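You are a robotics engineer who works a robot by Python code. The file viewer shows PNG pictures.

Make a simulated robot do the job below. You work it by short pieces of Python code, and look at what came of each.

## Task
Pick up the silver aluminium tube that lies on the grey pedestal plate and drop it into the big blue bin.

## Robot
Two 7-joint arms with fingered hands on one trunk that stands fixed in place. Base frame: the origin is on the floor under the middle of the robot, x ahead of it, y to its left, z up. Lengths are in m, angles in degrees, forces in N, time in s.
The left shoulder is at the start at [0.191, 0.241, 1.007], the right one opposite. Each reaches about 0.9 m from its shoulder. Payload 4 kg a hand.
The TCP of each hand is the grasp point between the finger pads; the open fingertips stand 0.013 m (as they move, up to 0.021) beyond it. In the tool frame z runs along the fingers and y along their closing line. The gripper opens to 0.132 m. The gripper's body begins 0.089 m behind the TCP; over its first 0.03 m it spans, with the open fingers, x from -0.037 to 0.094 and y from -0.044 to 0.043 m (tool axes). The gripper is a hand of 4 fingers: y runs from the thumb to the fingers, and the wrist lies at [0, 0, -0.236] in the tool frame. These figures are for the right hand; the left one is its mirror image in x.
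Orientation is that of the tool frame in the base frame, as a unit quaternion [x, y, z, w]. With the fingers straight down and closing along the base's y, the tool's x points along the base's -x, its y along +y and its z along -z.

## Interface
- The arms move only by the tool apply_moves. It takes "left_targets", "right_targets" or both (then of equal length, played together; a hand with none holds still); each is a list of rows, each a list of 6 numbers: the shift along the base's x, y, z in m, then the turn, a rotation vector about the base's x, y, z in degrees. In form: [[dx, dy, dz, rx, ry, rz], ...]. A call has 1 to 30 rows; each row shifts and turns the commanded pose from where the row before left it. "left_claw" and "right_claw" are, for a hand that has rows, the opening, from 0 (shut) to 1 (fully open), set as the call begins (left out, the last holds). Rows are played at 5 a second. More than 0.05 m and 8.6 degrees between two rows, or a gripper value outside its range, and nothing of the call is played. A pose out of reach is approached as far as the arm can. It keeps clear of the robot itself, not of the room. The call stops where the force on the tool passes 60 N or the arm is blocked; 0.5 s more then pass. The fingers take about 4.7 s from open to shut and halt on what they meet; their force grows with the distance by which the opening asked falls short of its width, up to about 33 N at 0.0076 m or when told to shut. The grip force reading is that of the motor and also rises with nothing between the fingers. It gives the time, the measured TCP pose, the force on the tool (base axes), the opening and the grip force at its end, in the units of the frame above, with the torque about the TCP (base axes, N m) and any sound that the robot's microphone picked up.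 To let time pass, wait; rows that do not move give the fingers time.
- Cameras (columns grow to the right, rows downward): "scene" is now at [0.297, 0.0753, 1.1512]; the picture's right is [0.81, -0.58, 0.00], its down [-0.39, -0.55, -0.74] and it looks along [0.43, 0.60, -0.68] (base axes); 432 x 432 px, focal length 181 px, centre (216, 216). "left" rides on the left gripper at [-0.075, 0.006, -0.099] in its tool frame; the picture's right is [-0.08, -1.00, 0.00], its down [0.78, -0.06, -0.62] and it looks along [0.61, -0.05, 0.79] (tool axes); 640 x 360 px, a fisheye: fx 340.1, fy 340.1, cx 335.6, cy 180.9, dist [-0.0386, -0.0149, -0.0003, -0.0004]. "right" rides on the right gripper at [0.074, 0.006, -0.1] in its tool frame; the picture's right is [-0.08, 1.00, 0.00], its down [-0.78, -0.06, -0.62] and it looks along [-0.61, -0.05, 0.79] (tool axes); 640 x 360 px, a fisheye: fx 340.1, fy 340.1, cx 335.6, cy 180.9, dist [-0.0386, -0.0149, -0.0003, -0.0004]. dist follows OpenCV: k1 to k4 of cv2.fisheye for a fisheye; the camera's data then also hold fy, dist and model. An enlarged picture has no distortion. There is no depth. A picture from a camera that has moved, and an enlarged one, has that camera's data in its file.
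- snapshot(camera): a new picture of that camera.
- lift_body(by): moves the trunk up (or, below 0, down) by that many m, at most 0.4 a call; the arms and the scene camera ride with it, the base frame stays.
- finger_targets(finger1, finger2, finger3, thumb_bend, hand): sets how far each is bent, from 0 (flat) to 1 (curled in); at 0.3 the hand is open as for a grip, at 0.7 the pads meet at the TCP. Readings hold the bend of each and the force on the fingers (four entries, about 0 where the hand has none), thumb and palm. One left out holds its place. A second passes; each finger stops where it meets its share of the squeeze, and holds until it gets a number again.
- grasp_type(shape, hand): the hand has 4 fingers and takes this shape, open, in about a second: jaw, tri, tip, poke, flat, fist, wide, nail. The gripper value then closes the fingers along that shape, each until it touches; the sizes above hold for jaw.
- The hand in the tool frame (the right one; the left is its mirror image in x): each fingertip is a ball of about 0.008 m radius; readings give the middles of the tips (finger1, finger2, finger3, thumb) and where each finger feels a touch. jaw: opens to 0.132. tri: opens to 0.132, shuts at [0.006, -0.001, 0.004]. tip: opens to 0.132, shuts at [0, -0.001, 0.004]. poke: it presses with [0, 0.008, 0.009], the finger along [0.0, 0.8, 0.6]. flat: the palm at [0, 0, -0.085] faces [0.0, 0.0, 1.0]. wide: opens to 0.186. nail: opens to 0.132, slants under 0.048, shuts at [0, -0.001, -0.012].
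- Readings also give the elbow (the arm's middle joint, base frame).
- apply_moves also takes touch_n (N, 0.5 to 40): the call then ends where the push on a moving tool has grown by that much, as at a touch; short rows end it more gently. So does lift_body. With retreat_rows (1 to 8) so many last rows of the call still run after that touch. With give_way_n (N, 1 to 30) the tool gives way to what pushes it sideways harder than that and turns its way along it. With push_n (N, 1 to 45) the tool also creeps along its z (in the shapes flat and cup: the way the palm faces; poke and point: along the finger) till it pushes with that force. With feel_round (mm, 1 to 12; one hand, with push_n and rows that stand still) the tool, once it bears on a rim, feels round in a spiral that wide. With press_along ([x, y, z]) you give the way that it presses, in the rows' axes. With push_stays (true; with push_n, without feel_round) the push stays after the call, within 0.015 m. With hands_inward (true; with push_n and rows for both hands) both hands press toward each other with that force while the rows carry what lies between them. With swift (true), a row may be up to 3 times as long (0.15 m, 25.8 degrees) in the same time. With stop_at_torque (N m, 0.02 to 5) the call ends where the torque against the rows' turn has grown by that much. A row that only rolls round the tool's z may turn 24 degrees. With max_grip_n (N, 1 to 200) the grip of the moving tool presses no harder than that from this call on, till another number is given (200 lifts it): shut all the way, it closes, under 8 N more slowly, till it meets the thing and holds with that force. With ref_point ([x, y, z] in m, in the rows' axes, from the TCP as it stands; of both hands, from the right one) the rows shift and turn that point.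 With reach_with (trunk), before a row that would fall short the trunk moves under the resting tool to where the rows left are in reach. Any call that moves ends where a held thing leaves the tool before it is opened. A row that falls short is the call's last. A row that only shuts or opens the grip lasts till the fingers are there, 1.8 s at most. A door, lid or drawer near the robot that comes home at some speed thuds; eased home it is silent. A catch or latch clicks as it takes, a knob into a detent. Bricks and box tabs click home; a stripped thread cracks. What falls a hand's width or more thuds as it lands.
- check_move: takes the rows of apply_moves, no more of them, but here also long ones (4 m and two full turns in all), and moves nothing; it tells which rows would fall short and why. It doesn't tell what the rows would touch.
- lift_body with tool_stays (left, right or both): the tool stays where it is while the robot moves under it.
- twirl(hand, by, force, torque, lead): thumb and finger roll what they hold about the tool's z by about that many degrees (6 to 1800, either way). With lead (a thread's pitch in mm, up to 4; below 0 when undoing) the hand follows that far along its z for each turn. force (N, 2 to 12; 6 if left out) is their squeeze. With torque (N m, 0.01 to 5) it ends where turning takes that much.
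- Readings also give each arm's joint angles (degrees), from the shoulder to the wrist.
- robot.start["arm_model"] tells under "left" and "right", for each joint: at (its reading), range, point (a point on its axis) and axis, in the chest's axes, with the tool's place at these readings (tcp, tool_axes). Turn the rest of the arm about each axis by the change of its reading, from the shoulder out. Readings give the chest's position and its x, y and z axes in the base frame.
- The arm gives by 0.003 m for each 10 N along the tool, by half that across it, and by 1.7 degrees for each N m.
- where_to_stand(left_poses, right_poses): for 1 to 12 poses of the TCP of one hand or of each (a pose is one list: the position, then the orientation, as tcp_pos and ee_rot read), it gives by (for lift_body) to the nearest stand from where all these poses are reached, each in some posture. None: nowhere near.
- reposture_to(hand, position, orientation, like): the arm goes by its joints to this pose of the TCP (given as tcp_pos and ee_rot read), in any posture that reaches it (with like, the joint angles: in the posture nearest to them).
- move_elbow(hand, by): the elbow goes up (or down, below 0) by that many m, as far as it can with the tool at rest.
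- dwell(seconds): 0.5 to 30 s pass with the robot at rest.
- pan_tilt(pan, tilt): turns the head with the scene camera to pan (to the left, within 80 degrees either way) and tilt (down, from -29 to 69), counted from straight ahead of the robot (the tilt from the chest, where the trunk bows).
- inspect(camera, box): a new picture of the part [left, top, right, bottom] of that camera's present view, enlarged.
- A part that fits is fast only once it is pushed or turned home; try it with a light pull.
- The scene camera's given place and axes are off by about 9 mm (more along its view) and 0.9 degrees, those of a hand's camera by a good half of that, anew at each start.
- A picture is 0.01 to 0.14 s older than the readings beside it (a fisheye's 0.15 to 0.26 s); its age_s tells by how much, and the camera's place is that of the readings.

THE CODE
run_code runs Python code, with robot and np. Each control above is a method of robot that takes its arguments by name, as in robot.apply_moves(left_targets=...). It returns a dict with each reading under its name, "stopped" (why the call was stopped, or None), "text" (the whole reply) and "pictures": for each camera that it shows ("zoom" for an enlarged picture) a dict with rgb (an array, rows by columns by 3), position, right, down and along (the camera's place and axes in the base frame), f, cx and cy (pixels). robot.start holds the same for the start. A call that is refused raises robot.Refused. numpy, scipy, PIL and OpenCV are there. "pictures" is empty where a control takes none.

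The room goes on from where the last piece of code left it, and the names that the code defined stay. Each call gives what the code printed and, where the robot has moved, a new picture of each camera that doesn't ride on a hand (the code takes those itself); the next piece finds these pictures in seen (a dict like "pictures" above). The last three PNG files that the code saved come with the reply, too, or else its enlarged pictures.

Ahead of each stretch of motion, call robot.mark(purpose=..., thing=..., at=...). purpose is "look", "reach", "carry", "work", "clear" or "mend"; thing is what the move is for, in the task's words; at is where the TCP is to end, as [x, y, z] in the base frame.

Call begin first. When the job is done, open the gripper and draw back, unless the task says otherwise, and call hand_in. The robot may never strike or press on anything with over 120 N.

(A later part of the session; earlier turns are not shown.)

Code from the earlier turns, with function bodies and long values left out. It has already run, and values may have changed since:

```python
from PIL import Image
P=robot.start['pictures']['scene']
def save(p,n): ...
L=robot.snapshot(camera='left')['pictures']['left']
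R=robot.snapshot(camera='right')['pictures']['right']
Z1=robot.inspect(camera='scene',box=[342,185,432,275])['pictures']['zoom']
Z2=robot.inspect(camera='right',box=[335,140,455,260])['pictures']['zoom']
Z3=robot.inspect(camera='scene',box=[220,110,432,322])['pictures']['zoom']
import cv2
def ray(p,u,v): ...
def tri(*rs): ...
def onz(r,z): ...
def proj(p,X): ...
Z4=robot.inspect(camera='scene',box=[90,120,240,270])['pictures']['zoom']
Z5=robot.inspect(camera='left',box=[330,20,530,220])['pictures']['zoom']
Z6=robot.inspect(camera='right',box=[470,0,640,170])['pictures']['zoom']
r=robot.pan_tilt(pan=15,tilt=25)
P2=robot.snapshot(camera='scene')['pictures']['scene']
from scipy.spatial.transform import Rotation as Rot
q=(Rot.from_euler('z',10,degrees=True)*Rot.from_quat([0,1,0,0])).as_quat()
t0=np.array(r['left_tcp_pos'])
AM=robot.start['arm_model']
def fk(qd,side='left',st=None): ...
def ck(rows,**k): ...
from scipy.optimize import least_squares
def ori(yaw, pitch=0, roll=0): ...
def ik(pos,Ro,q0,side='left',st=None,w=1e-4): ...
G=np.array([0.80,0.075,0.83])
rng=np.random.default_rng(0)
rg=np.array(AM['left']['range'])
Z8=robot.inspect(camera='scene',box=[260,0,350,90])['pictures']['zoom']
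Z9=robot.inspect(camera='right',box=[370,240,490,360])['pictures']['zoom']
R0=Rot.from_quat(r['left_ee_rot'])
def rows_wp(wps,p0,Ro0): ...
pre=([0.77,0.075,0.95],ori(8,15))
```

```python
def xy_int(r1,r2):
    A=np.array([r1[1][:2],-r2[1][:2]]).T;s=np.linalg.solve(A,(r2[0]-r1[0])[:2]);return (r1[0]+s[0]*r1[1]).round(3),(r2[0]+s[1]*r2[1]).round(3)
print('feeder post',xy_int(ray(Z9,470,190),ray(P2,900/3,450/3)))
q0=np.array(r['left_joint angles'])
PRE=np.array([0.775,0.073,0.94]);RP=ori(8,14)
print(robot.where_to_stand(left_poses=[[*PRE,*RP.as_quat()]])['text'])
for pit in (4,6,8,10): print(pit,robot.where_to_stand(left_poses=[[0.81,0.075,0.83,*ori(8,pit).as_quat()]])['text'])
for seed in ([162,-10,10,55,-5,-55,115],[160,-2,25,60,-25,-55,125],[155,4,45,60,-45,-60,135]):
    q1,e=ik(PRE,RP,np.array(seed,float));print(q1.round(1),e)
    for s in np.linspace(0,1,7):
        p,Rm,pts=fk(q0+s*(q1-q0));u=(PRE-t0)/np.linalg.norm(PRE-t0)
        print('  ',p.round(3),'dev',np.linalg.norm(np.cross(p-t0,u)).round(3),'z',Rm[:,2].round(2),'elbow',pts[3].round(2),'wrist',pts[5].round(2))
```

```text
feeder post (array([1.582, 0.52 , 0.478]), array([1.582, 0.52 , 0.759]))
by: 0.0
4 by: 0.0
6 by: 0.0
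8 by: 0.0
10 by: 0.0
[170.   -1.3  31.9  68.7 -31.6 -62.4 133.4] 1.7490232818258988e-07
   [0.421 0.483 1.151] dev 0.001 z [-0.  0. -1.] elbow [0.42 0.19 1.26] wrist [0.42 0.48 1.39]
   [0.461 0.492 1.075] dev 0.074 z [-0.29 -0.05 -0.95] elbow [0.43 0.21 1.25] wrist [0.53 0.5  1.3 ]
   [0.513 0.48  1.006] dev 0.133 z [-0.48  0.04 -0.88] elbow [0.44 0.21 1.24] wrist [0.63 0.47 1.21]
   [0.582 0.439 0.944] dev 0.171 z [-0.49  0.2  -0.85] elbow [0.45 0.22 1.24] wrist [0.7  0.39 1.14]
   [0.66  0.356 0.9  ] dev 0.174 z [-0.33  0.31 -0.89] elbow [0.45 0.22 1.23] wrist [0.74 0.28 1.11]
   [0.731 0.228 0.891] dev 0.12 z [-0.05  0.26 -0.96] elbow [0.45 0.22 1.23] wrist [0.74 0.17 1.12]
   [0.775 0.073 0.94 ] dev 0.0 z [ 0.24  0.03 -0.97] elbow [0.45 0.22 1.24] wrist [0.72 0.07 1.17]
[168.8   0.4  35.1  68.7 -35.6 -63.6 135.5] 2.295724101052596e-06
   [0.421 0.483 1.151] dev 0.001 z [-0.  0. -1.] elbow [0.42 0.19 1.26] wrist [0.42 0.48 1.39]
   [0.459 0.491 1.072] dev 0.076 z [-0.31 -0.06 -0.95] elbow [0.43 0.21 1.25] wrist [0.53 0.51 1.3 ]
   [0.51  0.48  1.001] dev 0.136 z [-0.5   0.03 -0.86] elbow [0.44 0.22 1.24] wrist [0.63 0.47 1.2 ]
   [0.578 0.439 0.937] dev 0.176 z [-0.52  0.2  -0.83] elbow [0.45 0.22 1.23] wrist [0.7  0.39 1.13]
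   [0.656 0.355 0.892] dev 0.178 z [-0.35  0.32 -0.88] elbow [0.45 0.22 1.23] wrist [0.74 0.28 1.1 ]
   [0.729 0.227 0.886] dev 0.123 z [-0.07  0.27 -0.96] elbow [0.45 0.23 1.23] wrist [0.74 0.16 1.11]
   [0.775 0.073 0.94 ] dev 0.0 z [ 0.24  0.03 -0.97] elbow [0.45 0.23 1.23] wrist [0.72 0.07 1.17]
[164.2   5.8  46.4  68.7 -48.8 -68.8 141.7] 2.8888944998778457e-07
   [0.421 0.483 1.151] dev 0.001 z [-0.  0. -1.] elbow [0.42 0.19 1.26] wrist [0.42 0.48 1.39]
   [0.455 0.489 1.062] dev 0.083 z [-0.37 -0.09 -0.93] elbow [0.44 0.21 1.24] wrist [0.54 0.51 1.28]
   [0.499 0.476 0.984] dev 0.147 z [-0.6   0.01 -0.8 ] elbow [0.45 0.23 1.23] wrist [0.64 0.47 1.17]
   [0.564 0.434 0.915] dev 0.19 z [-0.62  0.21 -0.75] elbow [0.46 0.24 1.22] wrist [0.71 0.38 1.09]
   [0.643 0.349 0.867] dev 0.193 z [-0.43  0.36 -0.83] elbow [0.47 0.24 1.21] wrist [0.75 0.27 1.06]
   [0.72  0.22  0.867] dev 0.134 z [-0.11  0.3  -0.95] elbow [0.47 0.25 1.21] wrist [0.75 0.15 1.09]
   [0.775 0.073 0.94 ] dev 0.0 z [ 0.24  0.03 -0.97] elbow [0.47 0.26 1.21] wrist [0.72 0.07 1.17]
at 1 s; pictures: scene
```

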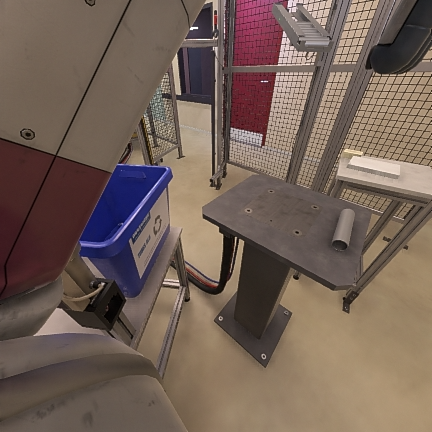

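```python
PRE=np.array([0.765,0.072,1.0]);RP=ori(8,14)
print(robot.where_to_stand(left_poses=[[*PRE,*RP.as_quat()]])['text'])
tips=np.array(r['left_fingertips'])
for seed in ([160,-2,35,60,-35,-55,125],[155,4,50,60,-50,-70,140]):
    q1,e=ik(PRE,RP,np.array(seed,float));print(q1.round(1),e)
    for s in np.linspace(0,1,9):
        p,Rm,pts=fk(q0+s*(q1-q0));u=(PRE-t0)/np.linalg.norm(PRE-t0)
        print('  ',p.round(3),'dev',np.linalg.norm(np.cross(p-t0,u)).round(3),'low',(p+tips@Rm.T)[:,2].min().round(3),'elbow',pts[3].round(2))
    qq=q1
    for p,Ro in (([0.8,0.075,0.83],ori(8,8)),([0.77,0.1,0.95],ori(10,10)),([0.7,0.3,0.98],ori(25,10)),([0.58,0.5,0.98],ori(38,10)),([0.44,0.64,0.98],ori(50,8)),([0.44,0.64,0.85],ori(50,5))):
        qq,e=ik(np.array(p),Ro,qq);print('    ->',p,qq.round(0),round(e,4),fk(qq)[2][3].round(2))
```

```text
by: 0.0
[169.5   4.1  45.2  64.6 -42.7 -74.3 137.7] 2.4089634514374284e-06
   [0.421 0.483 1.151] dev 0.001 low 1.146 elbow [0.42 0.19 1.26]
   [0.449 0.486 1.089] dev 0.062 low 1.072 elbow [0.43 0.21 1.25]
   [0.482 0.479 1.033] dev 0.112 low 1.016 elbow [0.44 0.22 1.24]
   [0.524 0.458 0.983] dev 0.153 low 0.973 elbow [0.45 0.23 1.24]
   [0.575 0.42  0.941] dev 0.18 low 0.923 elbow [0.45 0.23 1.23]
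   [0.632 0.359 0.913] dev 0.186 low 0.888 elbow [0.45 0.23 1.23]
   [0.689 0.275 0.908] dev 0.162 low 0.88 elbow [0.45 0.24 1.23]
   [0.735 0.175 0.934] dev 0.1 low 0.914 elbow [0.45 0.24 1.23]
   [0.765 0.072 1.   ] dev 0.0 low 0.99 elbow [0.45 0.25 1.24]
    -> [0.8, 0.075, 0.83] [151.   2.  41.  59. -45. -65. 136.] 0.0 [0.51 0.23 1.15]
    -> [0.77, 0.1, 0.95] [160.  11.  55.  66. -55. -78. 142.] 0.0 [0.48 0.29 1.2 ]
    -> [0.7, 0.3, 0.98] [170.  41.  55.  88. -66. -86. 152.] 0.0 [0.39 0.45 1.19]
    -> [0.58, 0.5, 0.98] [ 170.   76.   71.  100.  -84. -109.  149.] 0.0 [0.27 0.57 1.08]
    -> [0.44, 0.64, 0.98] [ 102.  102.  143.   97.  -87. -115.  136.] 0.0 [0.15 0.58 1.05]
    -> [0.44, 0.64, 0.85] [100. 110. 119. 104. -84. -91. 136.] 0.0 [0.11 0.57 1.06]
[162.3   9.5  61.1  64.6 -58.6 -81.8 143.9] 6.155434225705269e-07
   [0.421 0.483 1.151] dev 0.001 low 1.146 elbow [0.42 0.19 1.26]
   [0.447 0.482 1.078] dev 0.07 low 1.058 elbow [0.44 0.21 1.25]
   [0.475 0.471 1.015] dev 0.125 low 0.995 elbow [0.45 0.22 1.24]
   [0.513 0.448 0.96 ] dev 0.168 low 0.946 elbow [0.46 0.24 1.22]
   [0.562 0.408 0.914] dev 0.198 low 0.897 elbow [0.46 0.24 1.22]
   [0.619 0.344 0.883] dev 0.205 low 0.858 elbow [0.47 0.25 1.21]
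   [0.677 0.258 0.88 ] dev 0.177 low 0.851 elbow [0.47 0.26 1.21]
   [0.728 0.161 0.917] dev 0.109 low 0.894 elbow [0.47 0.26 1.21]
   [0.765 0.072 1.   ] dev 0.0 low 0.99 elbow [0.47 0.27 1.21]
    -> [0.8, 0.075, 0.83] [145.   7.  57.  59. -62. -72. 141.] 0.0 [0.52 0.26 1.12]
    -> [0.77, 0.1, 0.95] [155.  14.  66.  66. -65. -83. 146.] 0.0 [0.49 0.3  1.17]
    -> [0.7, 0.3, 0.98] [167.  43.  60.  88. -69. -88. 153.] 0.0 [0.4  0.46 1.18]
    -> [0.58, 0.5, 0.98] [ 170.   76.   71.  100.  -84. -109.  149.] 0.0 [0.27 0.57 1.08]
    -> [0.44, 0.64, 0.98] [ 102.  102.  143.   97.  -87. -115.  136.] 0.0 [0.15 0.58 1.05]
    -> [0.44, 0.64, 0.85] [100. 110. 119. 104. -84. -91. 136.] 0.0 [0.11 0.57 1.06]
at 1 s; pictures: scene
```

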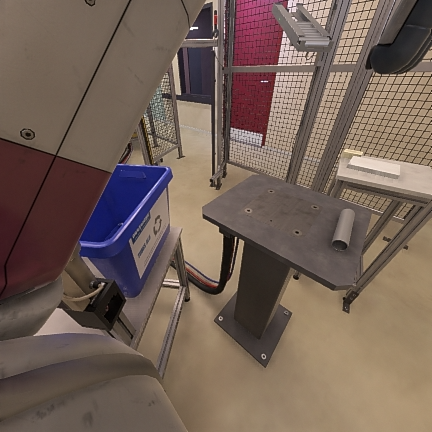

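```python
print('stand',xy_int(ray(Z5,252,533),ray(Z6,470,138)),xy_int(ray(Z5,252,533),ray(P2,232/3,822/3)))
def ik3(pos,Ro,j3,seed):
    rg=np.array(AM['left']['range']);seed=np.clip(seed,rg[:,0]+.01,rg[:,1]-.01)
    def f(qq):
        p,Rm,_=fk(qq)
        return np.r_[(p-pos),0.3*(Rot.from_matrix(Rm)*Ro.inv()).as_rotvec(),0.1*np.radians(qq[2]-j3)]
    s=least_squares(f,seed,bounds=(rg[:,0],rg[:,1]),x_scale=50,max_nfev=40)
    return s.x,np.linalg.norm(s.fun)
for PRE,pit in (([0.785,0.075,0.95],6),([0.78,0.12,0.97],6),([0.78,0.16,0.98],6),([0.78,0.16,1.0],6),([0.77,0.2,1.0],4),([0.77,0.22,1.02],4)):
  PRE=np.array(PRE);RP=ori(8,pit)
  print(PRE,pit,robot.where_to_stand(left_poses=[[*PRE,*RP.as_quat()]])['text'])
  for j3 in (0,15,30):
    q1,e=ik3(PRE,RP,j3,np.array([160,-2,j3,50,-25,-75,125.]))
    if e>2e-3: continue
    low=[];dev=[];zz=[]
    for s in np.linspace(0,1,21):
        p,Rm,pts=fk(q0+s*(q1-q0));u=(PRE-t0)/np.linalg.norm(PRE-t0)
        dev.append(np.linalg.norm(np.cross(p-t0,u)));low.append((p+tips@Rm.T)[:,2].min());zz.append(p[2])
    print('   ',q1.round(0),'dev %.3f low %.3f tcpmin %.3f'%(max(dev),min(low),min(zz)),pts[3].round(3))
```

```text
stand (array([0.262, 0.361, 0.949]), array([0.262, 0.361, 0.88 ])) (array([0.277, 0.37 , 0.968]), array([0.277, 0.37 , 0.885]))
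[0.785 0.075 0.95 ] 6 by: 0.0
    [167. -18.   0.  52.  10. -75. 109.] dev 0.128 low 0.933 tcpmin 0.946 [0.45  0.138 1.208]
    [166. -11.  15.  52.  -7. -75. 117.] dev 0.142 low 0.910 tcpmin 0.930 [0.459 0.171 1.211]
    [163.  -4.  30.  52. -24. -77. 125.] dev 0.157 low 0.884 tcpmin 0.907 [0.471 0.202 1.204]
[0.78 0.12 0.97] 6 by: 0.0
    [170.  -6.  15.  56.  -9. -74. 114.] dev 0.139 low 0.924 tcpmin 0.941 [0.449 0.2   1.23 ]
    [167.   1.  30.  56. -26. -77. 123.] dev 0.157 low 0.895 tcpmin 0.916 [0.461 0.235 1.221]
[0.78 0.16 0.98] 6 by: 0.0
    [168.   6.  30.  58. -28. -78. 120.] dev 0.157 low 0.900 tcpmin 0.919 [0.455 0.262 1.227]
[0.78 0.16 1.  ] 6 by: 0.0
    [169.   5.  30.  54. -27. -81. 119.] dev 0.153 low 0.916 tcpmin 0.934 [0.454 0.258 1.229]
[0.77 0.2  1.  ] 4 by: 0.0
    [170.  10.  30.  57. -29. -82. 117.] dev 0.152 low 0.916 tcpmin 0.931 [0.448 0.287 1.232]
[0.77 0.22 1.02] 4 by: 0.0
    [170.  11.  30.  54. -30. -86. 115.] dev 0.148 low 0.930 tcpmin 0.944 [0.446 0.294 1.233]
at 1 s; pictures: scene
```

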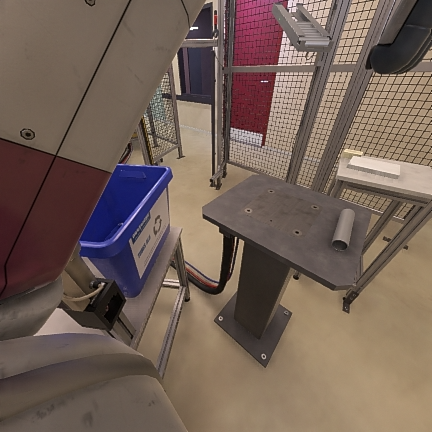

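```python
PRE=np.array([0.785,0.10,0.955]);RP=ori(8,6)
q1,e=ik3(PRE,RP,19,np.array([160,-2,19,50,-25,-75,125.]));print(q1.round(1),e,fk(q1)[2][3])
def show(r):
    for k in ('stopped','clock','left_tcp_pos','left_ee_rot','left_ft_force','left_opening','left_grip_force','left_finger forces','left_fingertips','left_joint angles','left_elbow','right_tcp_pos','chest position'): print(k,r.get(k))
    print([l for l in r['text'].split('\n') if not l.startswith(('left_','right_','chest','clock'))])
robot.mark(purpose='reach',thing='silver aluminium tube',at=PRE.tolist())
try:
    r=robot.reposture_to(hand='left',position=PRE.tolist(),orientation=RP.as_quat().tolist(),like=q1.tolist())
    show(r)
    L2=robot.snapshot(camera='left')['pictures']['left'];Image.fromarray(L2['rgb']).resize((1280,720),Image.LANCZOS).save('l.png')
    R2=robot.snapshot(camera='right')['pictures']['right'];Image.fromarray(R2['rgb']).resize((1280,720),Image.LANCZOS).save('r.png')
except robot.Refused as ex: print('refused',ex)
```

```text
[166.9  -6.1  19.   54.1 -12.7 -74.3 117.9] 1.0018860887413587e-08 [0.45946695 0.1961544  1.21751277]
stopped None
clock 4.8
left_tcp_pos [0.7872, 0.1009, 0.9549]
left_ee_rot [-0.069, 0.996, 0.004, 0.051]
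left_ft_force [0.5, -1.0, -1.7]
left_opening 0.1318
left_grip_force 0.1
left_finger forces [0.1, 0.0, 0.1, 0.1, 0.0, 0.0]
left_fingertips [[-0.0224, 0.0742, 0.0056], [-0.0004, 0.0732, 0.0054], [0.0236, 0.075, 0.0048], [-0.0005, -0.0757, 0.0035]]
left_joint angles [167.1, -6.8, 17.1, 54.0, -10.6, -74.2, 116.6]
left_elbow [0.459, 0.1943, 1.2197]
right_tcp_pos [0.4603, 0.014, 1.1633]
chest position [0.1752, 0.0013, 1.017]
['trunk travel left (down, up): [-0.03, 0.321]', 'head pan, tilt: [44.2, 38.1]']
at 5 s; pictures: scene, l.png, r.png
```

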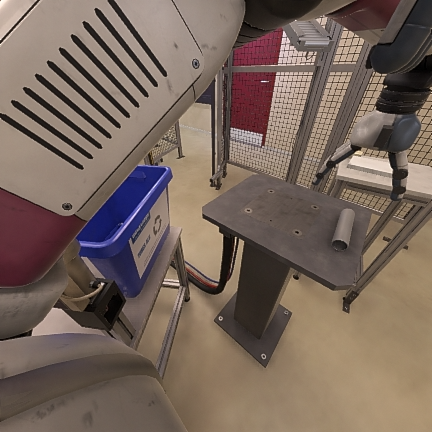

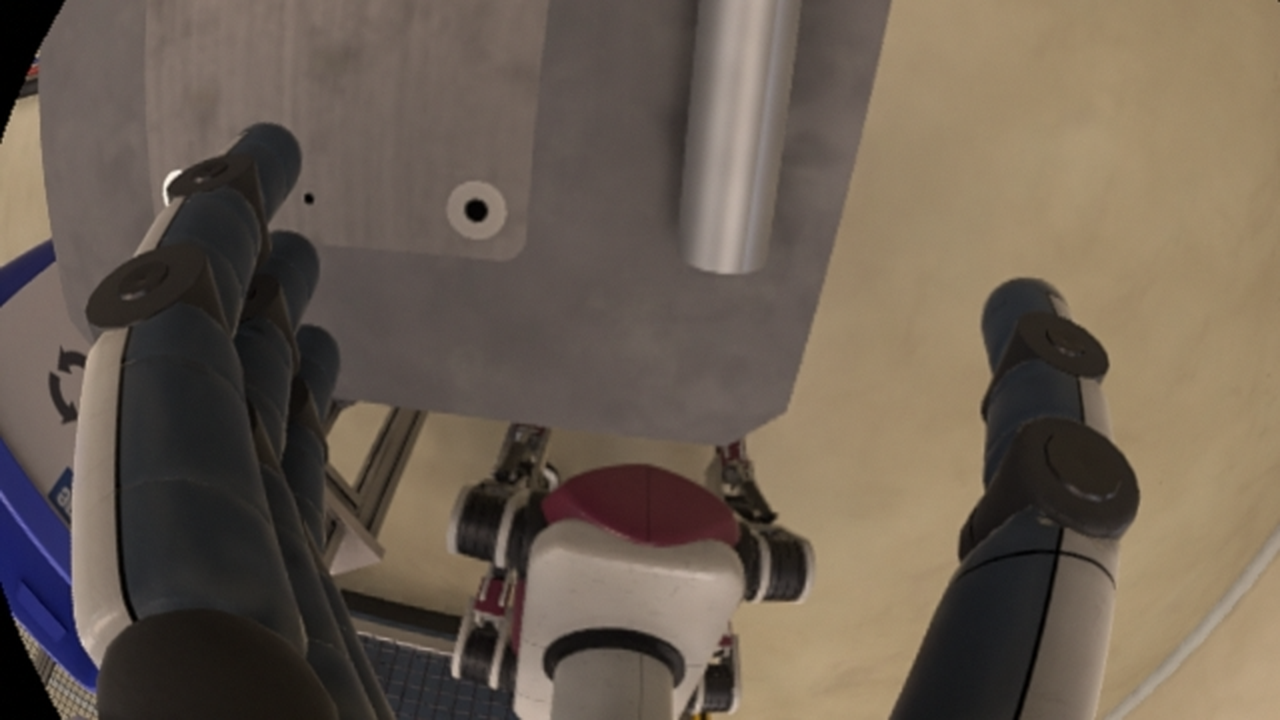

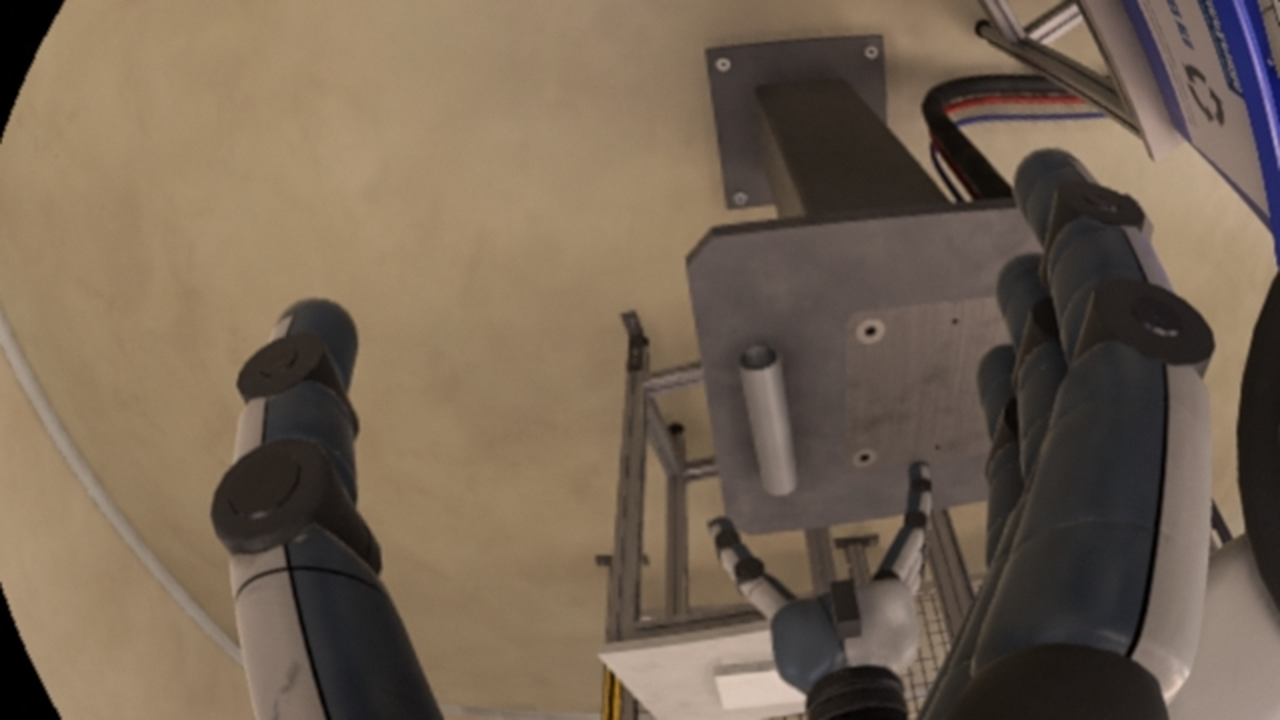

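```python
print('hole',tri(ray(L2,476.5/2,210/2),ray(Z2,517,138)),tri(ray(L2,476.5/2,210/2),ray(Z3,231,239)))
print('pin',tri(ray(L2,309/2,198.5/2),ray(R,955/2,321/2)),tri(ray(L2,309/2,198.5/2),ray(Z3,173.5,207)))
def tipsW(r): return np.array(r['left_tcp_pos'])+Rot.from_quat(r['left_ee_rot']).apply(np.array(r['left_fingertips']))
def overlay(p,pts,n,rad=0.008,sc=1):
    im=cv2.resize(np.ascontiguousarray(p['rgb']),None,fx=sc,fy=sc,interpolation=cv2.INTER_CUBIC)
    for X in pts:
        u=proj(p,X);rr=np.linalg.norm(proj(p,X+rad*np.array(p['right']))-u)
        cv2.circle(im,tuple(int(round(x*sc)) for x in u),int(round(rr*sc)),(0,255,0),1);print(n,u.round(1))
    Image.fromarray(im).save(n)
Za=robot.inspect(camera='right',box=[345,160,475,290])['pictures']['zoom']
Zb=robot.inspect(camera='scene',box=[300,145,415,260])['pictures']['zoom']
overlay(Za,tipsW(r),'a.png',sc=1.5);overlay(Zb,tipsW(r),'b.png',sc=2);overlay(L2,tipsW(r),'c.png',sc=2)
```

```text
hole (array([0.7394, 0.173 , 0.7846]), [0.0027, 0.0027]) (array([0.7465, 0.1688, 0.8026]), [0.0028, 0.0028])
pin (array([0.7337, 0.256 , 0.7851]), [0.0039, 0.0039]) (array([0.7408, 0.2494, 0.8028]), [0.0014, 0.0014])
a.png [534.  472.3]
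a.png [530.1 425.7]
a.png [535.5 371.8]
a.png [ 76.7 491.8]
b.png [ 67.7 119.6]
b.png [ 60.4 134.8]
b.png [ 47.4 150.6]
b.png [345.4 205.4]
c.png [143.2 107.3]
c.png [155.7 155.5]
c.png [164.1 200.3]
c.png [512.5 180.2]
at 5 s; pictures: a.png, b.png, c.png
```

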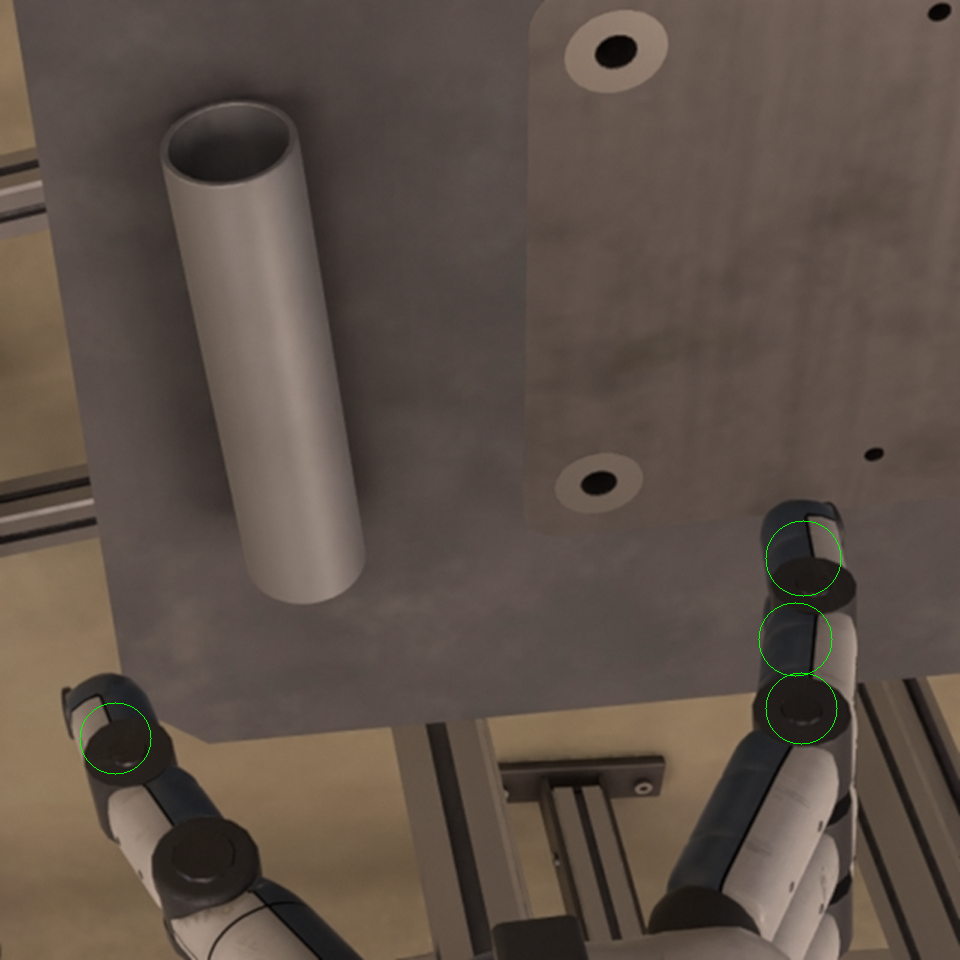

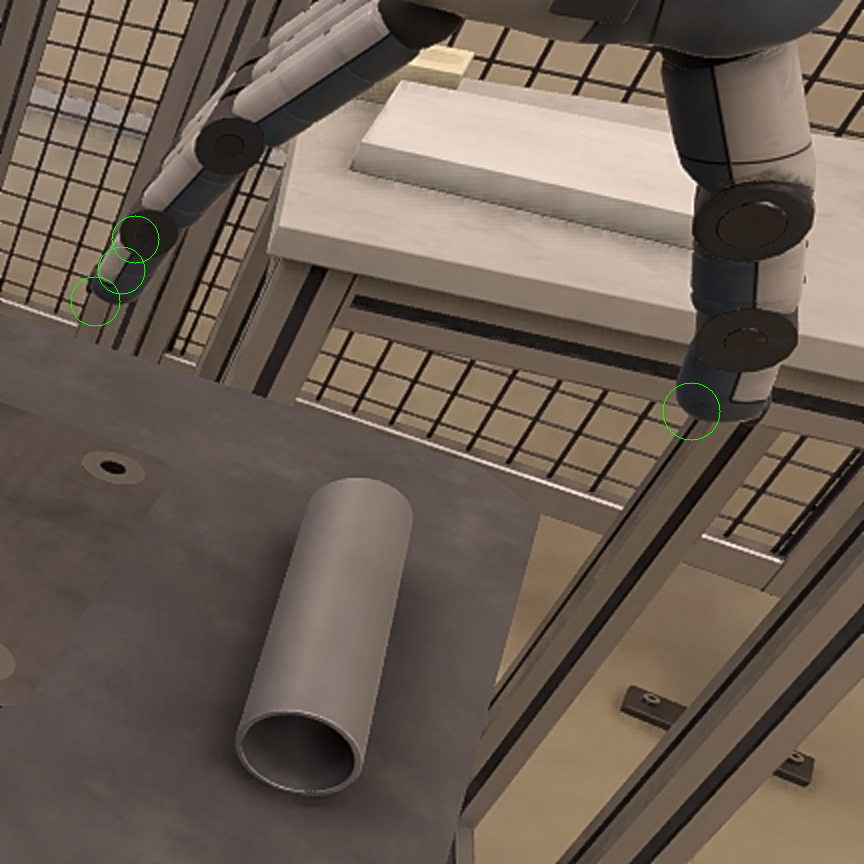

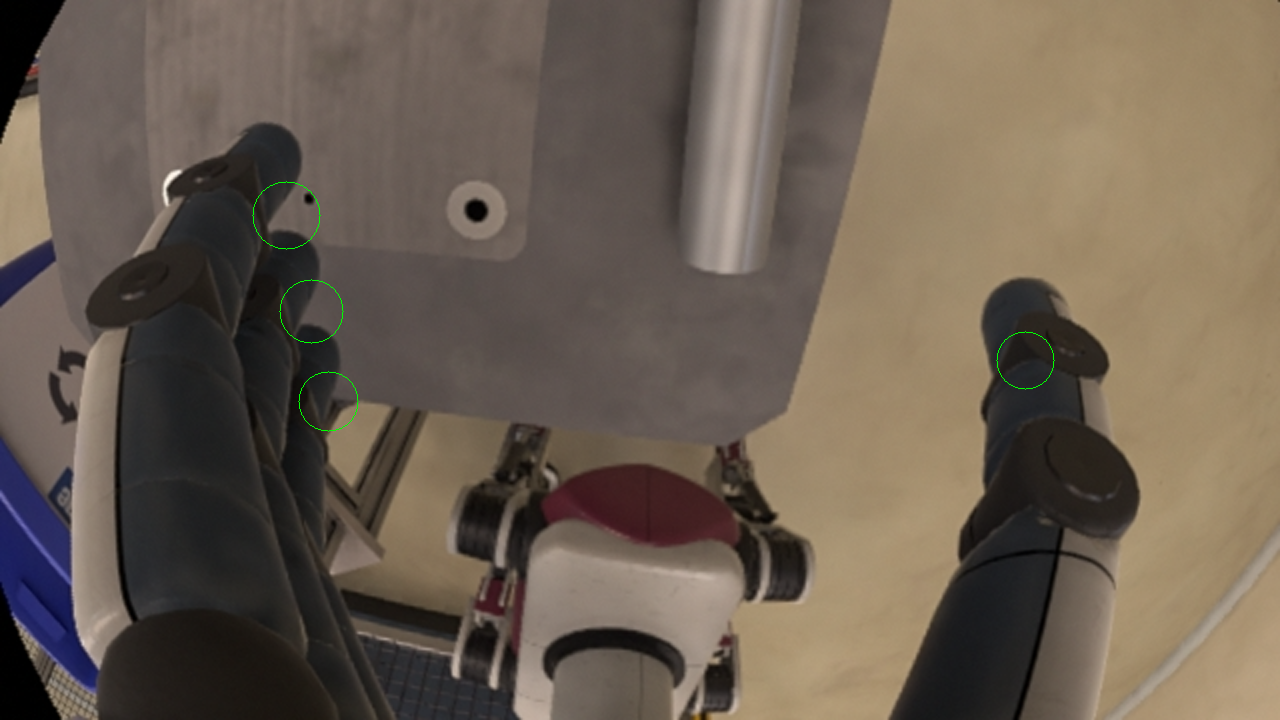

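```python
def corr(p,e):
    B=np.array([p['right'],p['down'],p['along']]).T
    B2=B@Rot.from_rotvec(e[3:]).as_matrix();q=dict(p)
    q['position']=np.array(p['position'])+B@e[:3];q['right'],q['down'],q['along']=B2.T;return q
TW=tipsW(r)
TR=np.array(r['right_tcp_pos'])+Rot.from_quat(r['right_ee_rot']).apply(np.array(r['right_fingertips']))
# cams: 0 scene,1 left,2 right
known=[(1,L2,TW[0],(133,79),2.5),(1,L2,TW[1],(143,132),2.5),(1,L2,TW[2],(154.5,177.5),2.5),(1,L2,TW[3],(507,158),4),
 (2,R2,TR[0],(525.5,92.5),2.5),(2,R2,TR[1],(515,143.5),2.5),(2,R2,TR[2],(504,188.5),2.5),(2,R2,TR[3],(163.5,169),4),
 (2,Za,TW[2],(800/1.5,538/1.5),4),(2,Za,TW[3],(113/1.5,711/1.5),5),(0,Zb,TW[2],(58,140),2),(0,Zb,TW[3],(354,195.5),3)]
pts={'hn':[(1,L2,(238.2,105),.7),(2,Za,(616/1.5,51/1.5),1.5),(0,Z3,(231,239),1),(0,P2,(891/3,697/3),.7)],
 'hf':[(2,Za,(599/1.5,483/1.5),1.5),(0,Z1,(76,87),1.5),(0,Zb,(57,233.5),1.5)],
 'pn':[(1,L2,(154.5,99.2),.7),(2,Za,(939/1.5,12/1.5),1.5),(0,Z3,(173.5,207),1)],
 'pf':[(2,Za,(874/1.5,454/1.5),1.5),(0,Z3,(227,165.5),1)],
 'c1':[(1,L2,(394,205),1.5),(2,R2,(343.5,131.5),1.5),(0,Z3,(344,368),2)],
 'b1':[(0,P,(825/3,1031/3),.6),(2,R,(361.5,32.3),.6),(0,P2,(791/3,1069/3),.6)],
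 'b2':[(0,P,(710/3,904/3),.6),(2,R,(435.5,26),.6),(0,P2,(661/3,956/3),.6)],
 'b3':[(0,P,(913/3,924/3),.6),(2,R,(370,99.2),.6),(0,P2,(859/3,938/3),.6)]}
names=list(pts)
sil=[(1,L2,(349,5)),(1,L2,(341,115)),(1,L2,(399.5,5)),(1,L2,(385,120)),(2,Za,(170/1.5,200/1.5)),(2,Za,(240/1.5,540/1.5)),(2,Za,(305/1.5,170/1.5)),(2,Za,(361/1.5,520/1.5)),
 (0,Zb,(244/2,712/2)),(0,Zb,(305/2,515/2)),(0,Zb,(368/2,742/2)),(0,Zb,(409/2,540/2))]
def res(x):
    E=x[:18].reshape(3,6);zp,cx,cy,yaw,rad,ln=x[18:24];X=x[24:].reshape(-1,3);o=[]
    for i,(sp,sr) in enumerate(((.007,.6),(.005,.4),(.005,.4))): o+=list(E[i,:3]/sp)+list(np.degrees(E[i,3:])/sr)
    for c,p,W,uv,s in known: o+=list((proj(corr(p,E[c]),W)-uv)/s)
    for n,W in zip(names,X):
        for c,p,uv,s in pts[n]: o+=list((proj(corr(p,E[c]),W)-uv)/s)
        o.append((W[2]-0.02)/0.01 if n[0]=='b' else (W[2]-zp)/0.0007)
    A=np.array([cx,cy,zp+rad]);u=np.array([np.cos(yaw),np.sin(yaw),0])
    o+=list((proj(corr(Za,E[2]),A)-(230/1.5,143/1.5))/2)+list((proj(corr(Zb,E[0]),A)-(149.5,376))/1.5)
    o.append((proj(corr(Za,E[2]),A+u*ln+[0,0,rad])[1]-603/1.5)/2)
    o.append((proj(corr(L2,E[1]),A+[0,0,rad])[1]-137)/1)
    for c,p,uv in sil:
        oo,d=ray(corr(p,E[c]),*uv);n=np.cross(d,u);o.append((abs((A-oo)@n)/np.linalg.norm(n)-rad)/0.0008)
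    return np.array(o)
x0=np.r_[np.zeros(18),0.795,0.75,0.065,0.14,0.018,0.16,np.concatenate([onz(ray(pts[n][0][1],*pts[n][0][2]),0.02 if n[0]=='b' else 0.795) for n in names])]
s=least_squares(res,x0,x_scale=0.01);x=s.x;E=x[:18].reshape(3,6)
print(s.cost,len(s.fun),np.abs(s.fun).max());print((E[:,:3]*1000).round(1),np.degrees(E[:,3:]).round(2));print(x[18:24].round(4),np.sqrt(np.diag(np.linalg.inv(s.jac.T@s.jac)))[18:24].round(4))
print(dict(zip(names,x[24:].reshape(-1,3).round(3).tolist())))
zp,cx,cy,yaw,rad,ln=x[18:24];U=np.array([np.cos(yaw),np.sin(yaw),0]);TC=np.array([cx,cy,zp+rad])+U*ln/2;print(TC,np.degrees(yaw))
cs=lambda p:corr(p,E[0]);cl=lambda p:corr(p,E[1]);cr=lambda p:corr(p,E[2])
print('bin near',tri(ray(cs(Z4),148,270),ray(cl(L),388,90)),'front',tri(ray(cs(Z4),331,80),ray(cr(Z6),440,588)))
for z in (0.84,0.86,0.88): print(z,[onz(ray(cl(L),u/2,v/2),z) for u,v in ((778,180),(428,382),(122,35))],onz(ray(cs(Z4),331,80),z),onz(ray(cr(Z6),440,588),z))
print('stand',xy_int(ray(cl(Z5),252,533),ray(cr(Z6),470,138)),xy_int(ray(cl(Z5),252,533),ray(cs(P2),232/3,822/3)))
```

```text
13.027421820477736 116 1.8093713455244609
[[-5.6  6.5 -0.2]
 [ 3.1  9.   4.3]
 [ 0.3  4.7  0.7]] [[-0.08 -0.09 -0.21]
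 [-0.4   0.17  0.05]
 [-0.06 -0.01  0.02]]
[0.8011 0.7419 0.0647 0.1454 0.0176 0.1605] [0.0012 0.0011 0.0007 0.0045 0.0002 0.0018]
{'hn': [0.734, 0.166, 0.801], 'hf': [0.895, 0.178, 0.801], 'pn': [0.728, 0.246, 0.801], 'pf': [0.889, 0.258, 0.801], 'c1': [0.66, 0.01, 0.801], 'b1': [0.68, 0.092, 0.02], 'b2': [0.658, 0.374, 0.019], 'b3': [0.961, 0.112, 0.019]}
[0.82133566 0.07635249 0.81869574] 8.333529389231083
bin near (array([0.3297, 0.4093, 0.8795]), [0.003, 0.003]) front (array([0.6253, 0.6162, 0.8891]), [0.0, 0.0])
0.84 [array([0.3167, 0.3991, 0.84  ]), array([0.1215, 0.6584, 0.84  ]), array([0.4496, 0.908 , 0.84  ])] [0.6893 0.7195 0.84  ] [0.656  0.6941 0.84  ]
0.86 [array([0.3249, 0.4033, 0.86  ]), array([0.1391, 0.6499, 0.86  ]), array([0.4513, 0.8875, 0.86  ])] [0.6632 0.6774 0.86  ] [0.6435 0.6624 0.86  ]
0.88 [array([0.3331, 0.4074, 0.88  ]), array([0.1568, 0.6415, 0.88  ]), array([0.4531, 0.867 , 0.88  ])] [0.6372 0.6353 0.88  ] [0.631  0.6307 0.88  ]
stand (array([0.265, 0.364, 0.972]), array([0.265, 0.364, 0.879])) (array([0.269, 0.367, 0.977]), array([0.269, 0.367, 0.882]))
at 5 s; pictures: none, as the robot has not moved
```

```python
def path_rows(ps,Rs):
    return [[*map(float,ps[i+1]-ps[i]),*map(float,np.degrees((Rs[i+1]*Rs[i].inv()).as_rotvec()))] for i in range(len(ps)-1)]
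def bez(ctrl,Ra,Rb,n):
    t=np.linspace(0,1,n+1);sm=t*t*(3-2*t);ps=[];Rs=[];dv=(Rb*Ra.inv()).as_rotvec()
    for a in sm:
        c=[np.array(k,float) for k in ctrl]
        while len(c)>1: c=[(1-a)*c[i]+a*c[i+1] for i in range(len(c)-1)]
        ps.append(c[0]);Rs.append(Rot.from_rotvec(a*dv)*Ra)
    return path_rows(ps,Rs)
p0=np.array(r['left_tcp_pos']);Ra=Rot.from_quat(r['left_ee_rot'])
RG=ori(8.3,6);G=np.array([0.820,0.077,0.828])
rows=bez([p0,G+[-0.006,0,0.07],G],Ra,RG,12)
c=ck(rows);print(c)
if c.startswith('every'):
    robot.mark(purpose='reach',thing='silver aluminium tube',at=G.tolist())
    r=robot.apply_moves(left_targets=rows,left_claw=0.52);show(r)
    L3=robot.snapshot(camera='left')['pictures']['left'];Image.fromarray(L3['rgb']).resize((1280,720),Image.LANCZOS).save('l.png')
    Zc=robot.inspect(camera='right',box=[325,150,445,270])['pictures']['zoom'];save(Zc,'a.png')
    print(tipsW(r))
```

```text
every row is in reach
stopped None
clock 7.6
left_tcp_pos [0.8178, 0.0768, 0.8276]
left_ee_rot [-0.073, 0.996, 0.002, 0.053]
left_ft_force [-0.1, 0.8, 0.2]
left_opening 0.0672
left_grip_force 0.0
left_finger forces [0.1, 0.1, 0.0, 0.1, 0.0, 0.0]
left_fingertips [[-0.0234, 0.0425, 0.0054], [-0.0001, 0.0425, 0.0052], [0.0236, 0.0417, 0.0048], [0.0002, -0.0429, 0.0027]]
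left_joint angles [152.5, -11.0, 13.9, 48.3, -10.5, -64.7, 118.3]
left_elbow [0.4984, 0.1689, 1.1425]
right_tcp_pos [0.46, 0.0141, 1.1634]
chest position [0.1749, 0.0013, 1.0171]
["left joints allow a turn about the tool's z of: [310.0, -50.0]", 'trunk travel left (down, up): [-0.03, 0.321]', 'head pan, tilt: [44.3, 38.1]']
[[0.83519943 0.12230729 0.82454778]
 [0.81225755 0.11892223 0.82228032]
 [0.78901761 0.11468528 0.82017239]
 [0.82413393 0.03436011 0.82505504]]
at 8 s; pictures: scene, l.png, a.png
```

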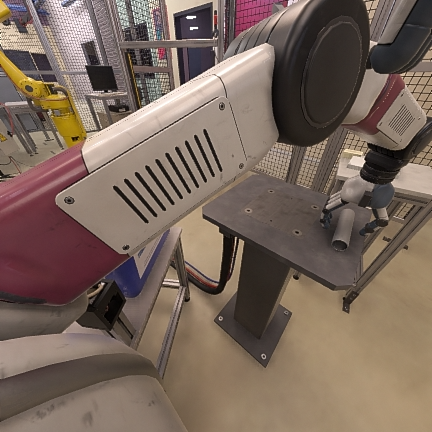

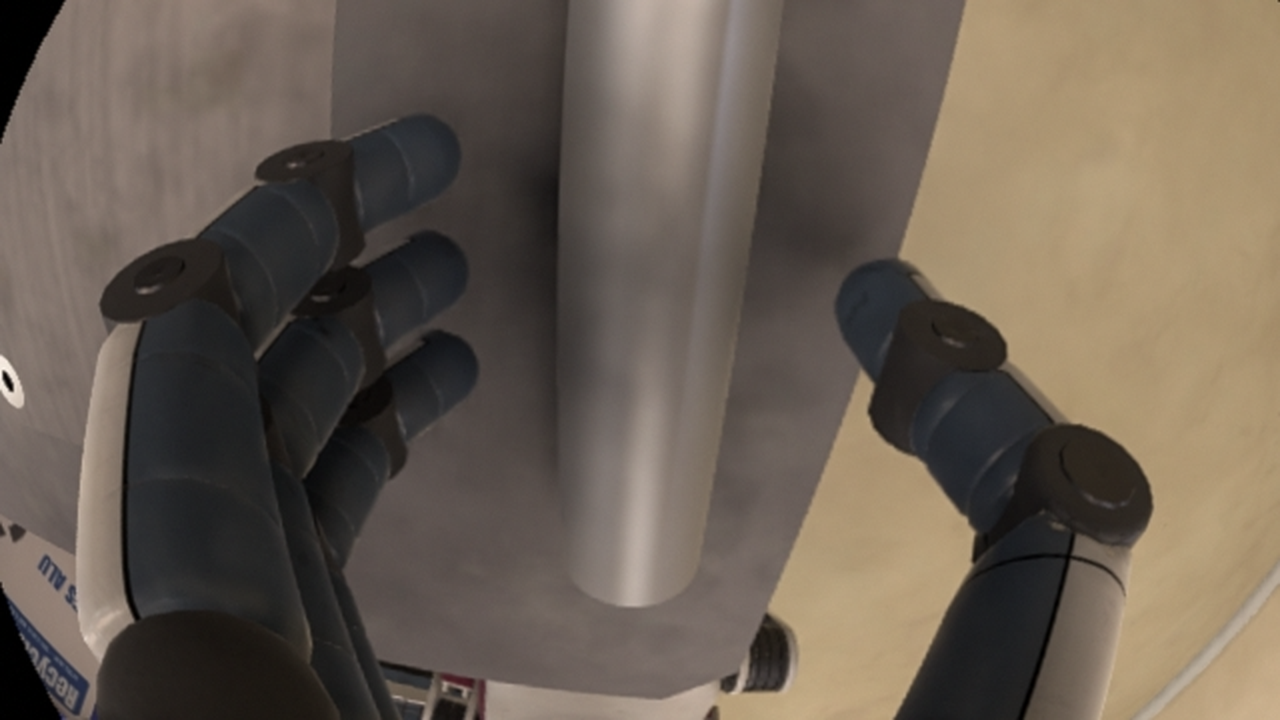

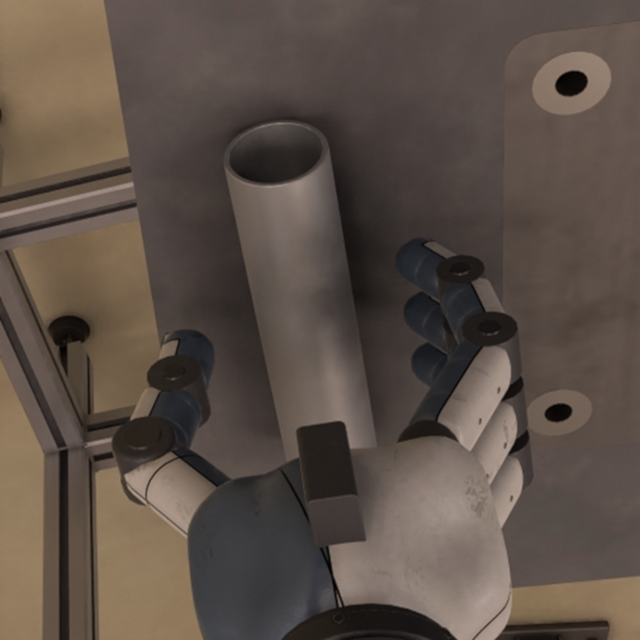

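```python
robot.mark(purpose='reach',thing='silver aluminium tube',at=[0.820,0.077,0.8205])
rows=[[0.001,0,-0.003,0,0,0],[0.001,0,-0.003,0,0,0],[0,0,-0.0012,0,0,0]]+[[0]*6]*7
r=robot.apply_moves(left_targets=rows,left_claw=0.0,max_grip_n=16);show(r)
L4=robot.snapshot(camera='left')['pictures']['left'];Image.fromarray(L4['rgb']).resize((1280,720),Image.LANCZOS).save('l.png')
Zc=robot.inspect(camera='scene',box=[310,185,390,265])['pictures']['zoom'];save(Zc,'a.png')
print(tipsW(r));print(r['text'])
```

```text
stopped None
clock 9.7
left_tcp_pos [0.8189, 0.0761, 0.8205]
left_ee_rot [-0.073, 0.996, 0.002, 0.053]
left_ft_force [1.2, 0.0, 0.1]
left_opening 0.0312
left_grip_force 16.3
left_finger forces [5.1, 5.1, 5.0, 0.0, 15.1, 0.0]
left_fingertips [[-0.0232, 0.0217, 0.0051], [0.0003, 0.0224, 0.005], [0.0231, 0.0231, 0.0052], [0.0006, -0.0245, 0.0028]]
left_joint angles [151.6, -11.1, 13.7, 47.8, -10.5, -64.3, 118.3]
left_elbow [0.5039, 0.1692, 1.1363]
right_tcp_pos [0.4601, 0.014, 1.1633]
chest position [0.175, 0.0013, 1.017]
["left joints allow a turn about the tool's z of: [310.0, -50.0]", 'trunk travel left (down, up): [-0.03, 0.321]', 'head pan, tilt: [44.3, 38.1]']
[[0.83909969 0.10099656 0.81780299]
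 [0.81586967 0.09827617 0.81541229]
 [0.79335983 0.09566092 0.81279738]
 [0.82217184 0.05180698 0.8177442 ]]
clock: 9.7
left_tcp_pos: [0.8189, 0.0761, 0.8205]
left_ee_rot: [-0.073, 0.996, 0.002, 0.053]
left_ft_force: [1.2, 0.0, 0.1]
left_mean force: [-0.16, 0.07, 0.08]
left_wrist_torque: [-0.02, 0.0, 0.01]
left_opening: 0.0312
left_grip_force: 16.3
left_shape: jaw
left_bend: [0.61, 0.61, 0.61, 0.6]
left_finger forces: [5.1, 5.1, 5.0, 0.0, 15.1, 0.0]
left_fingertips: [[-0.0232, 0.0217, 0.0051], [0.0003, 0.0224, 0.005], [0.0231, 0.0231, 0.0052], [0.0006, -0.0245, 0.0028]]
left_touch: [[-0.0236, 0.0163, 0.005], [0.0001, 0.0163, 0.0054], [0.0231, 0.0172, 0.0036], [-0.0001, -0.0182, 0.0034]]
left_joint angles: [151.6, -11.1, 13.7, 47.8, -10.5, -64.3, 118.3]
left_elbow: [0.5039, 0.1692, 1.1363]
right_tcp_pos: [0.4601, 0.014, 1.1633]
right_ee_rot: [0.0, 1.0, -0.001, 0.0]
right_ft_force: [-0.2, -0.6, 0.8]
right_mean force: [-0.14, -0.13, 0.02]
right_wrist_torque: [-0.01, 0.01, 0.01]
right_opening: 0.132
right_grip_force: 0.0
right_shape: jaw
right_bend: [0.3, 0.3, 0.3, 0.3]
right_finger forces: [0.0, 0.0, 0.0, 0.1, 0.0, 0.0]
right_fingertips: [[0.0229, 0.0739, 0.0053], [-0.0003, 0.0744, 0.0059], [-0.0235, 0.074, 0.0052], [-0.0008, -0.0744, 0.0037]]
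right_joint angles: [169.6, 9.5, 103.9, 81.4, -44.6, -112.6, -2.7]
right_elbow: [0.4245, -0.271, 1.2593]
left joints allow a turn about the tool's z of: [310.0, -50.0]
trunk travel left (down, up): [-0.03, 0.321]
chest position: [0.175, 0.0013, 1.017]
chest axes: [[0.8309, 0.0, -0.5565], [0.0, 1.0, 0.0], [0.5565, 0.0, 0.8309]]
head pan, tilt: [44.3, 38.1]
at 10 s; pictures: scene, l.png, a.png
```

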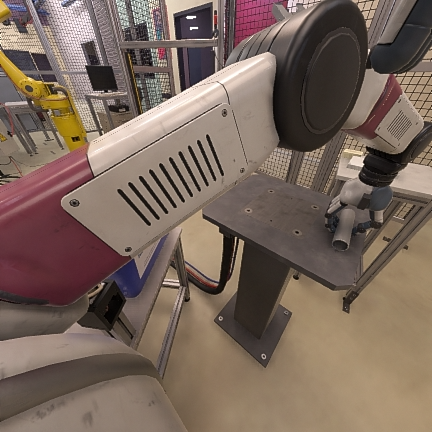

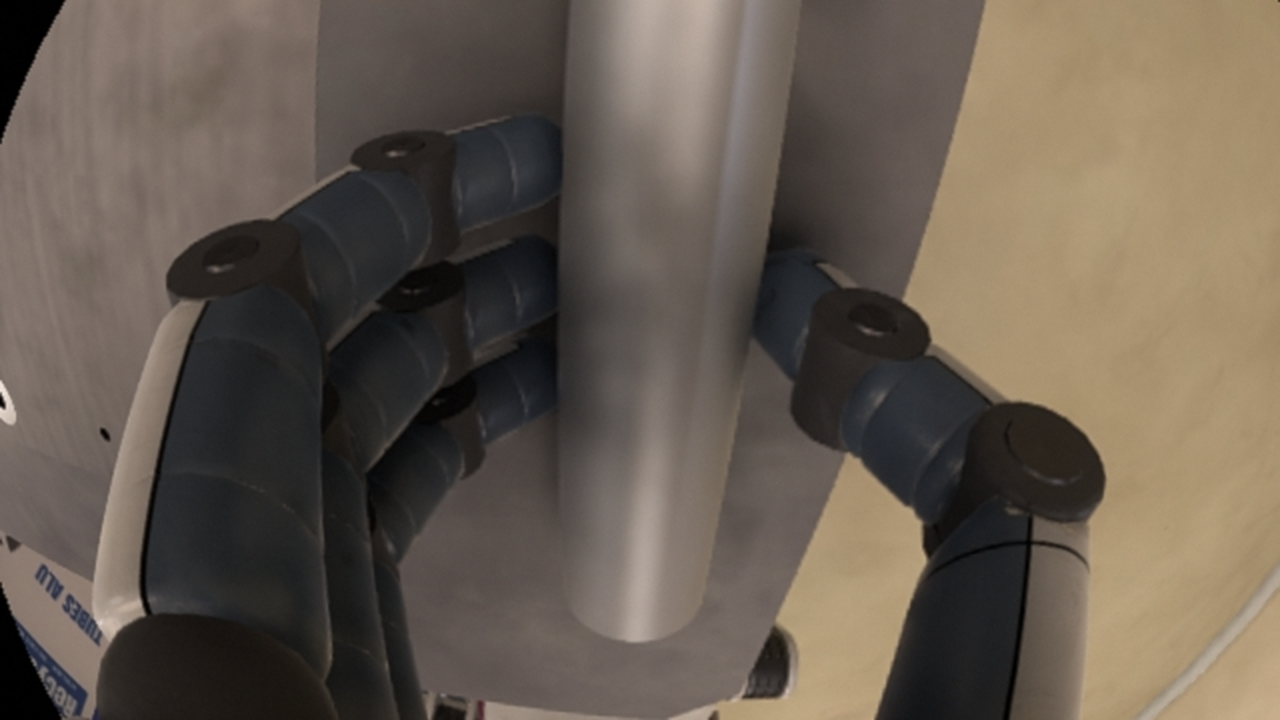

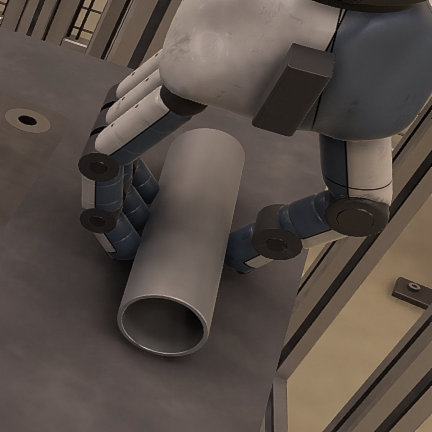

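```python
FL=np.array([0.267,0.365,0.977]);ang=np.linspace(0,2*np.pi,24);ring=FL+0.033*np.c_[np.cos(ang),np.sin(ang),0*ang]
def segd(a,b,Pn):
    t=np.clip((Pn-a)@(b-a)/((b-a)@(b-a)),0,1);return np.linalg.norm(Pn-(a+t[:,None]*(b-a)),axis=1).min()
def armclear(qq):
    p=fk(qq)[2];u=(p[2]-p[1]);u/=np.linalg.norm(u);return segd(p[1]+0.04*u,p[1]+0.34*u,ring)
print('clear start',armclear(q0),'now',armclear(np.array(r['left_joint angles'])))
print('table',tri(ray(cs(Z4),346,257),ray(cr(Z6),273,530)))
LIFT=np.array([0.78,0.17,0.975]);RL=ori(12,6)
qa,e=ik(LIFT,RL,np.array(r['left_joint angles']));print(qa.round(0),e)
ends=np.array([[.08,0,.03],[-.08,0,.03]])
for B,yw,pit in (([0.43,0.63,1.0],36.5,0),([0.43,0.63,1.03],36.5,0),([0.43,0.63,1.0],36.5,8)):
  B=np.array(B);RB=ori(yw,pit)
  for j3 in (-30,-45,-60,-75):
    qb,e=ik3(B,RB,j3,np.array([160,20,j3,80,20,-90,60.]))
    if e>2e-3: print(j3,'no');continue
    tr=[]
    for s_ in np.linspace(0,1,9):
        p,Rm,pp=fk(qa+s_*(qb-qa));tr.append([*p[:2].round(2),(p+ends@Rm.T)[:,2].min().round(3)])
    qc,e=ik(B+[0,0,-0.2],RB,qb)
    print(B,pit,qb.round(0),'clr %.3f'%armclear(qb),pp[3].round(2),'| low',qc.round(0),'clr %.3f'%armclear(qc),'\n     ',np.array(tr).tolist())
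```

```text
clear start 0.12129607262497781 now 0.11367372536591945
table (array([0.6287, 0.5961, 0.6132]), [0.0017, 0.0017])
[167.   8.  33.  59. -32. -78. 125.] 3.7655811104095174e-06
-30 no
-45 no
-60 no
-75 no
-30 no
-45 no
-60 no
-75 no
-30 no
-45 no
-60 no
-75 no
at 10 s; pictures: none, as the robot has not moved
```

```python
for B,yw,pit in (([0.44,0.63,0.97],36.5,0),([0.49,0.66,0.97],36.5,0),([0.49,0.66,0.97],36.5,-12),([0.49,0.66,0.85],36.5,0),([0.47,0.64,0.85],36.5,-12)):
  B=np.array(B);RB=ori(yw,pit);print(B,pit)
  for j3 in (-105,-90,-75,-60,-45,-30,-15,0,15,30,45,60):
    qb,e=ik3(B,RB,j3,np.array([160,30,j3,70,-j3*.7,-90,80.]))
    if e<2e-3: print('   ',qb.round(0),'clr %.3f'%armclear(qb),fk(qb)[2][3].round(2))
```

```text
[0.44 0.63 0.97] 0
    [ 146.    9. -105.   92.   67. -100.   21.] clr 0.097 [0.5  0.32 1.14]
    [163.   7. -90.  92.  51. -85.  30.] clr 0.107 [0.45 0.31 1.22]
[0.49 0.66 0.97] 0
    [ 144.   14. -105.   78.   73. -103.   30.] clr 0.090 [0.5  0.35 1.12]
    [158.  12. -90.  78.  56. -90.  36.] clr 0.101 [0.47 0.34 1.19]
[0.49 0.66 0.97] -12
    [ 142.   20. -105.   64.   68. -112.   36.] clr 0.081 [0.49 0.39 1.11]
    [ 154.   18.  -90.   64.   51. -102.   42.] clr 0.093 [0.47 0.38 1.16]
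    [165.  20. -75.  64.  34. -94.  51.] clr 0.100 [0.43 0.39 1.21]
[0.49 0.66 0.85] 0
    [ 122.   14. -105.   87.   92. -105.   26.] clr 0.072 [0.52 0.35 1.  ]
    [139.  12. -90.  87.  75. -88.  28.] clr 0.088 [0.51 0.34 1.09]
    [156.  14. -75.  87.  56. -71.  35.] clr 0.098 [0.47 0.35 1.17]
[0.47 0.64 0.85] -12
    [ 122.   15. -105.   82.   83. -111.   26.] clr 0.070 [0.51 0.36 1.  ]
    [137.  13. -90.  82.  66. -95.  31.] clr 0.085 [0.51 0.35 1.08]
    [153.  15. -75.  82.  48. -81.  40.] clr 0.095 [0.48 0.36 1.16]
    [169.  22. -60.  82.  26. -70.  54.] clr 0.100 [0.42 0.39 1.21]
    [ 169.   92.   60.   82.  -88. -115.  119.] clr 0.053 [0.21 0.59 1.  ]
at 10 s; pictures: none, as the robot has not moved
```

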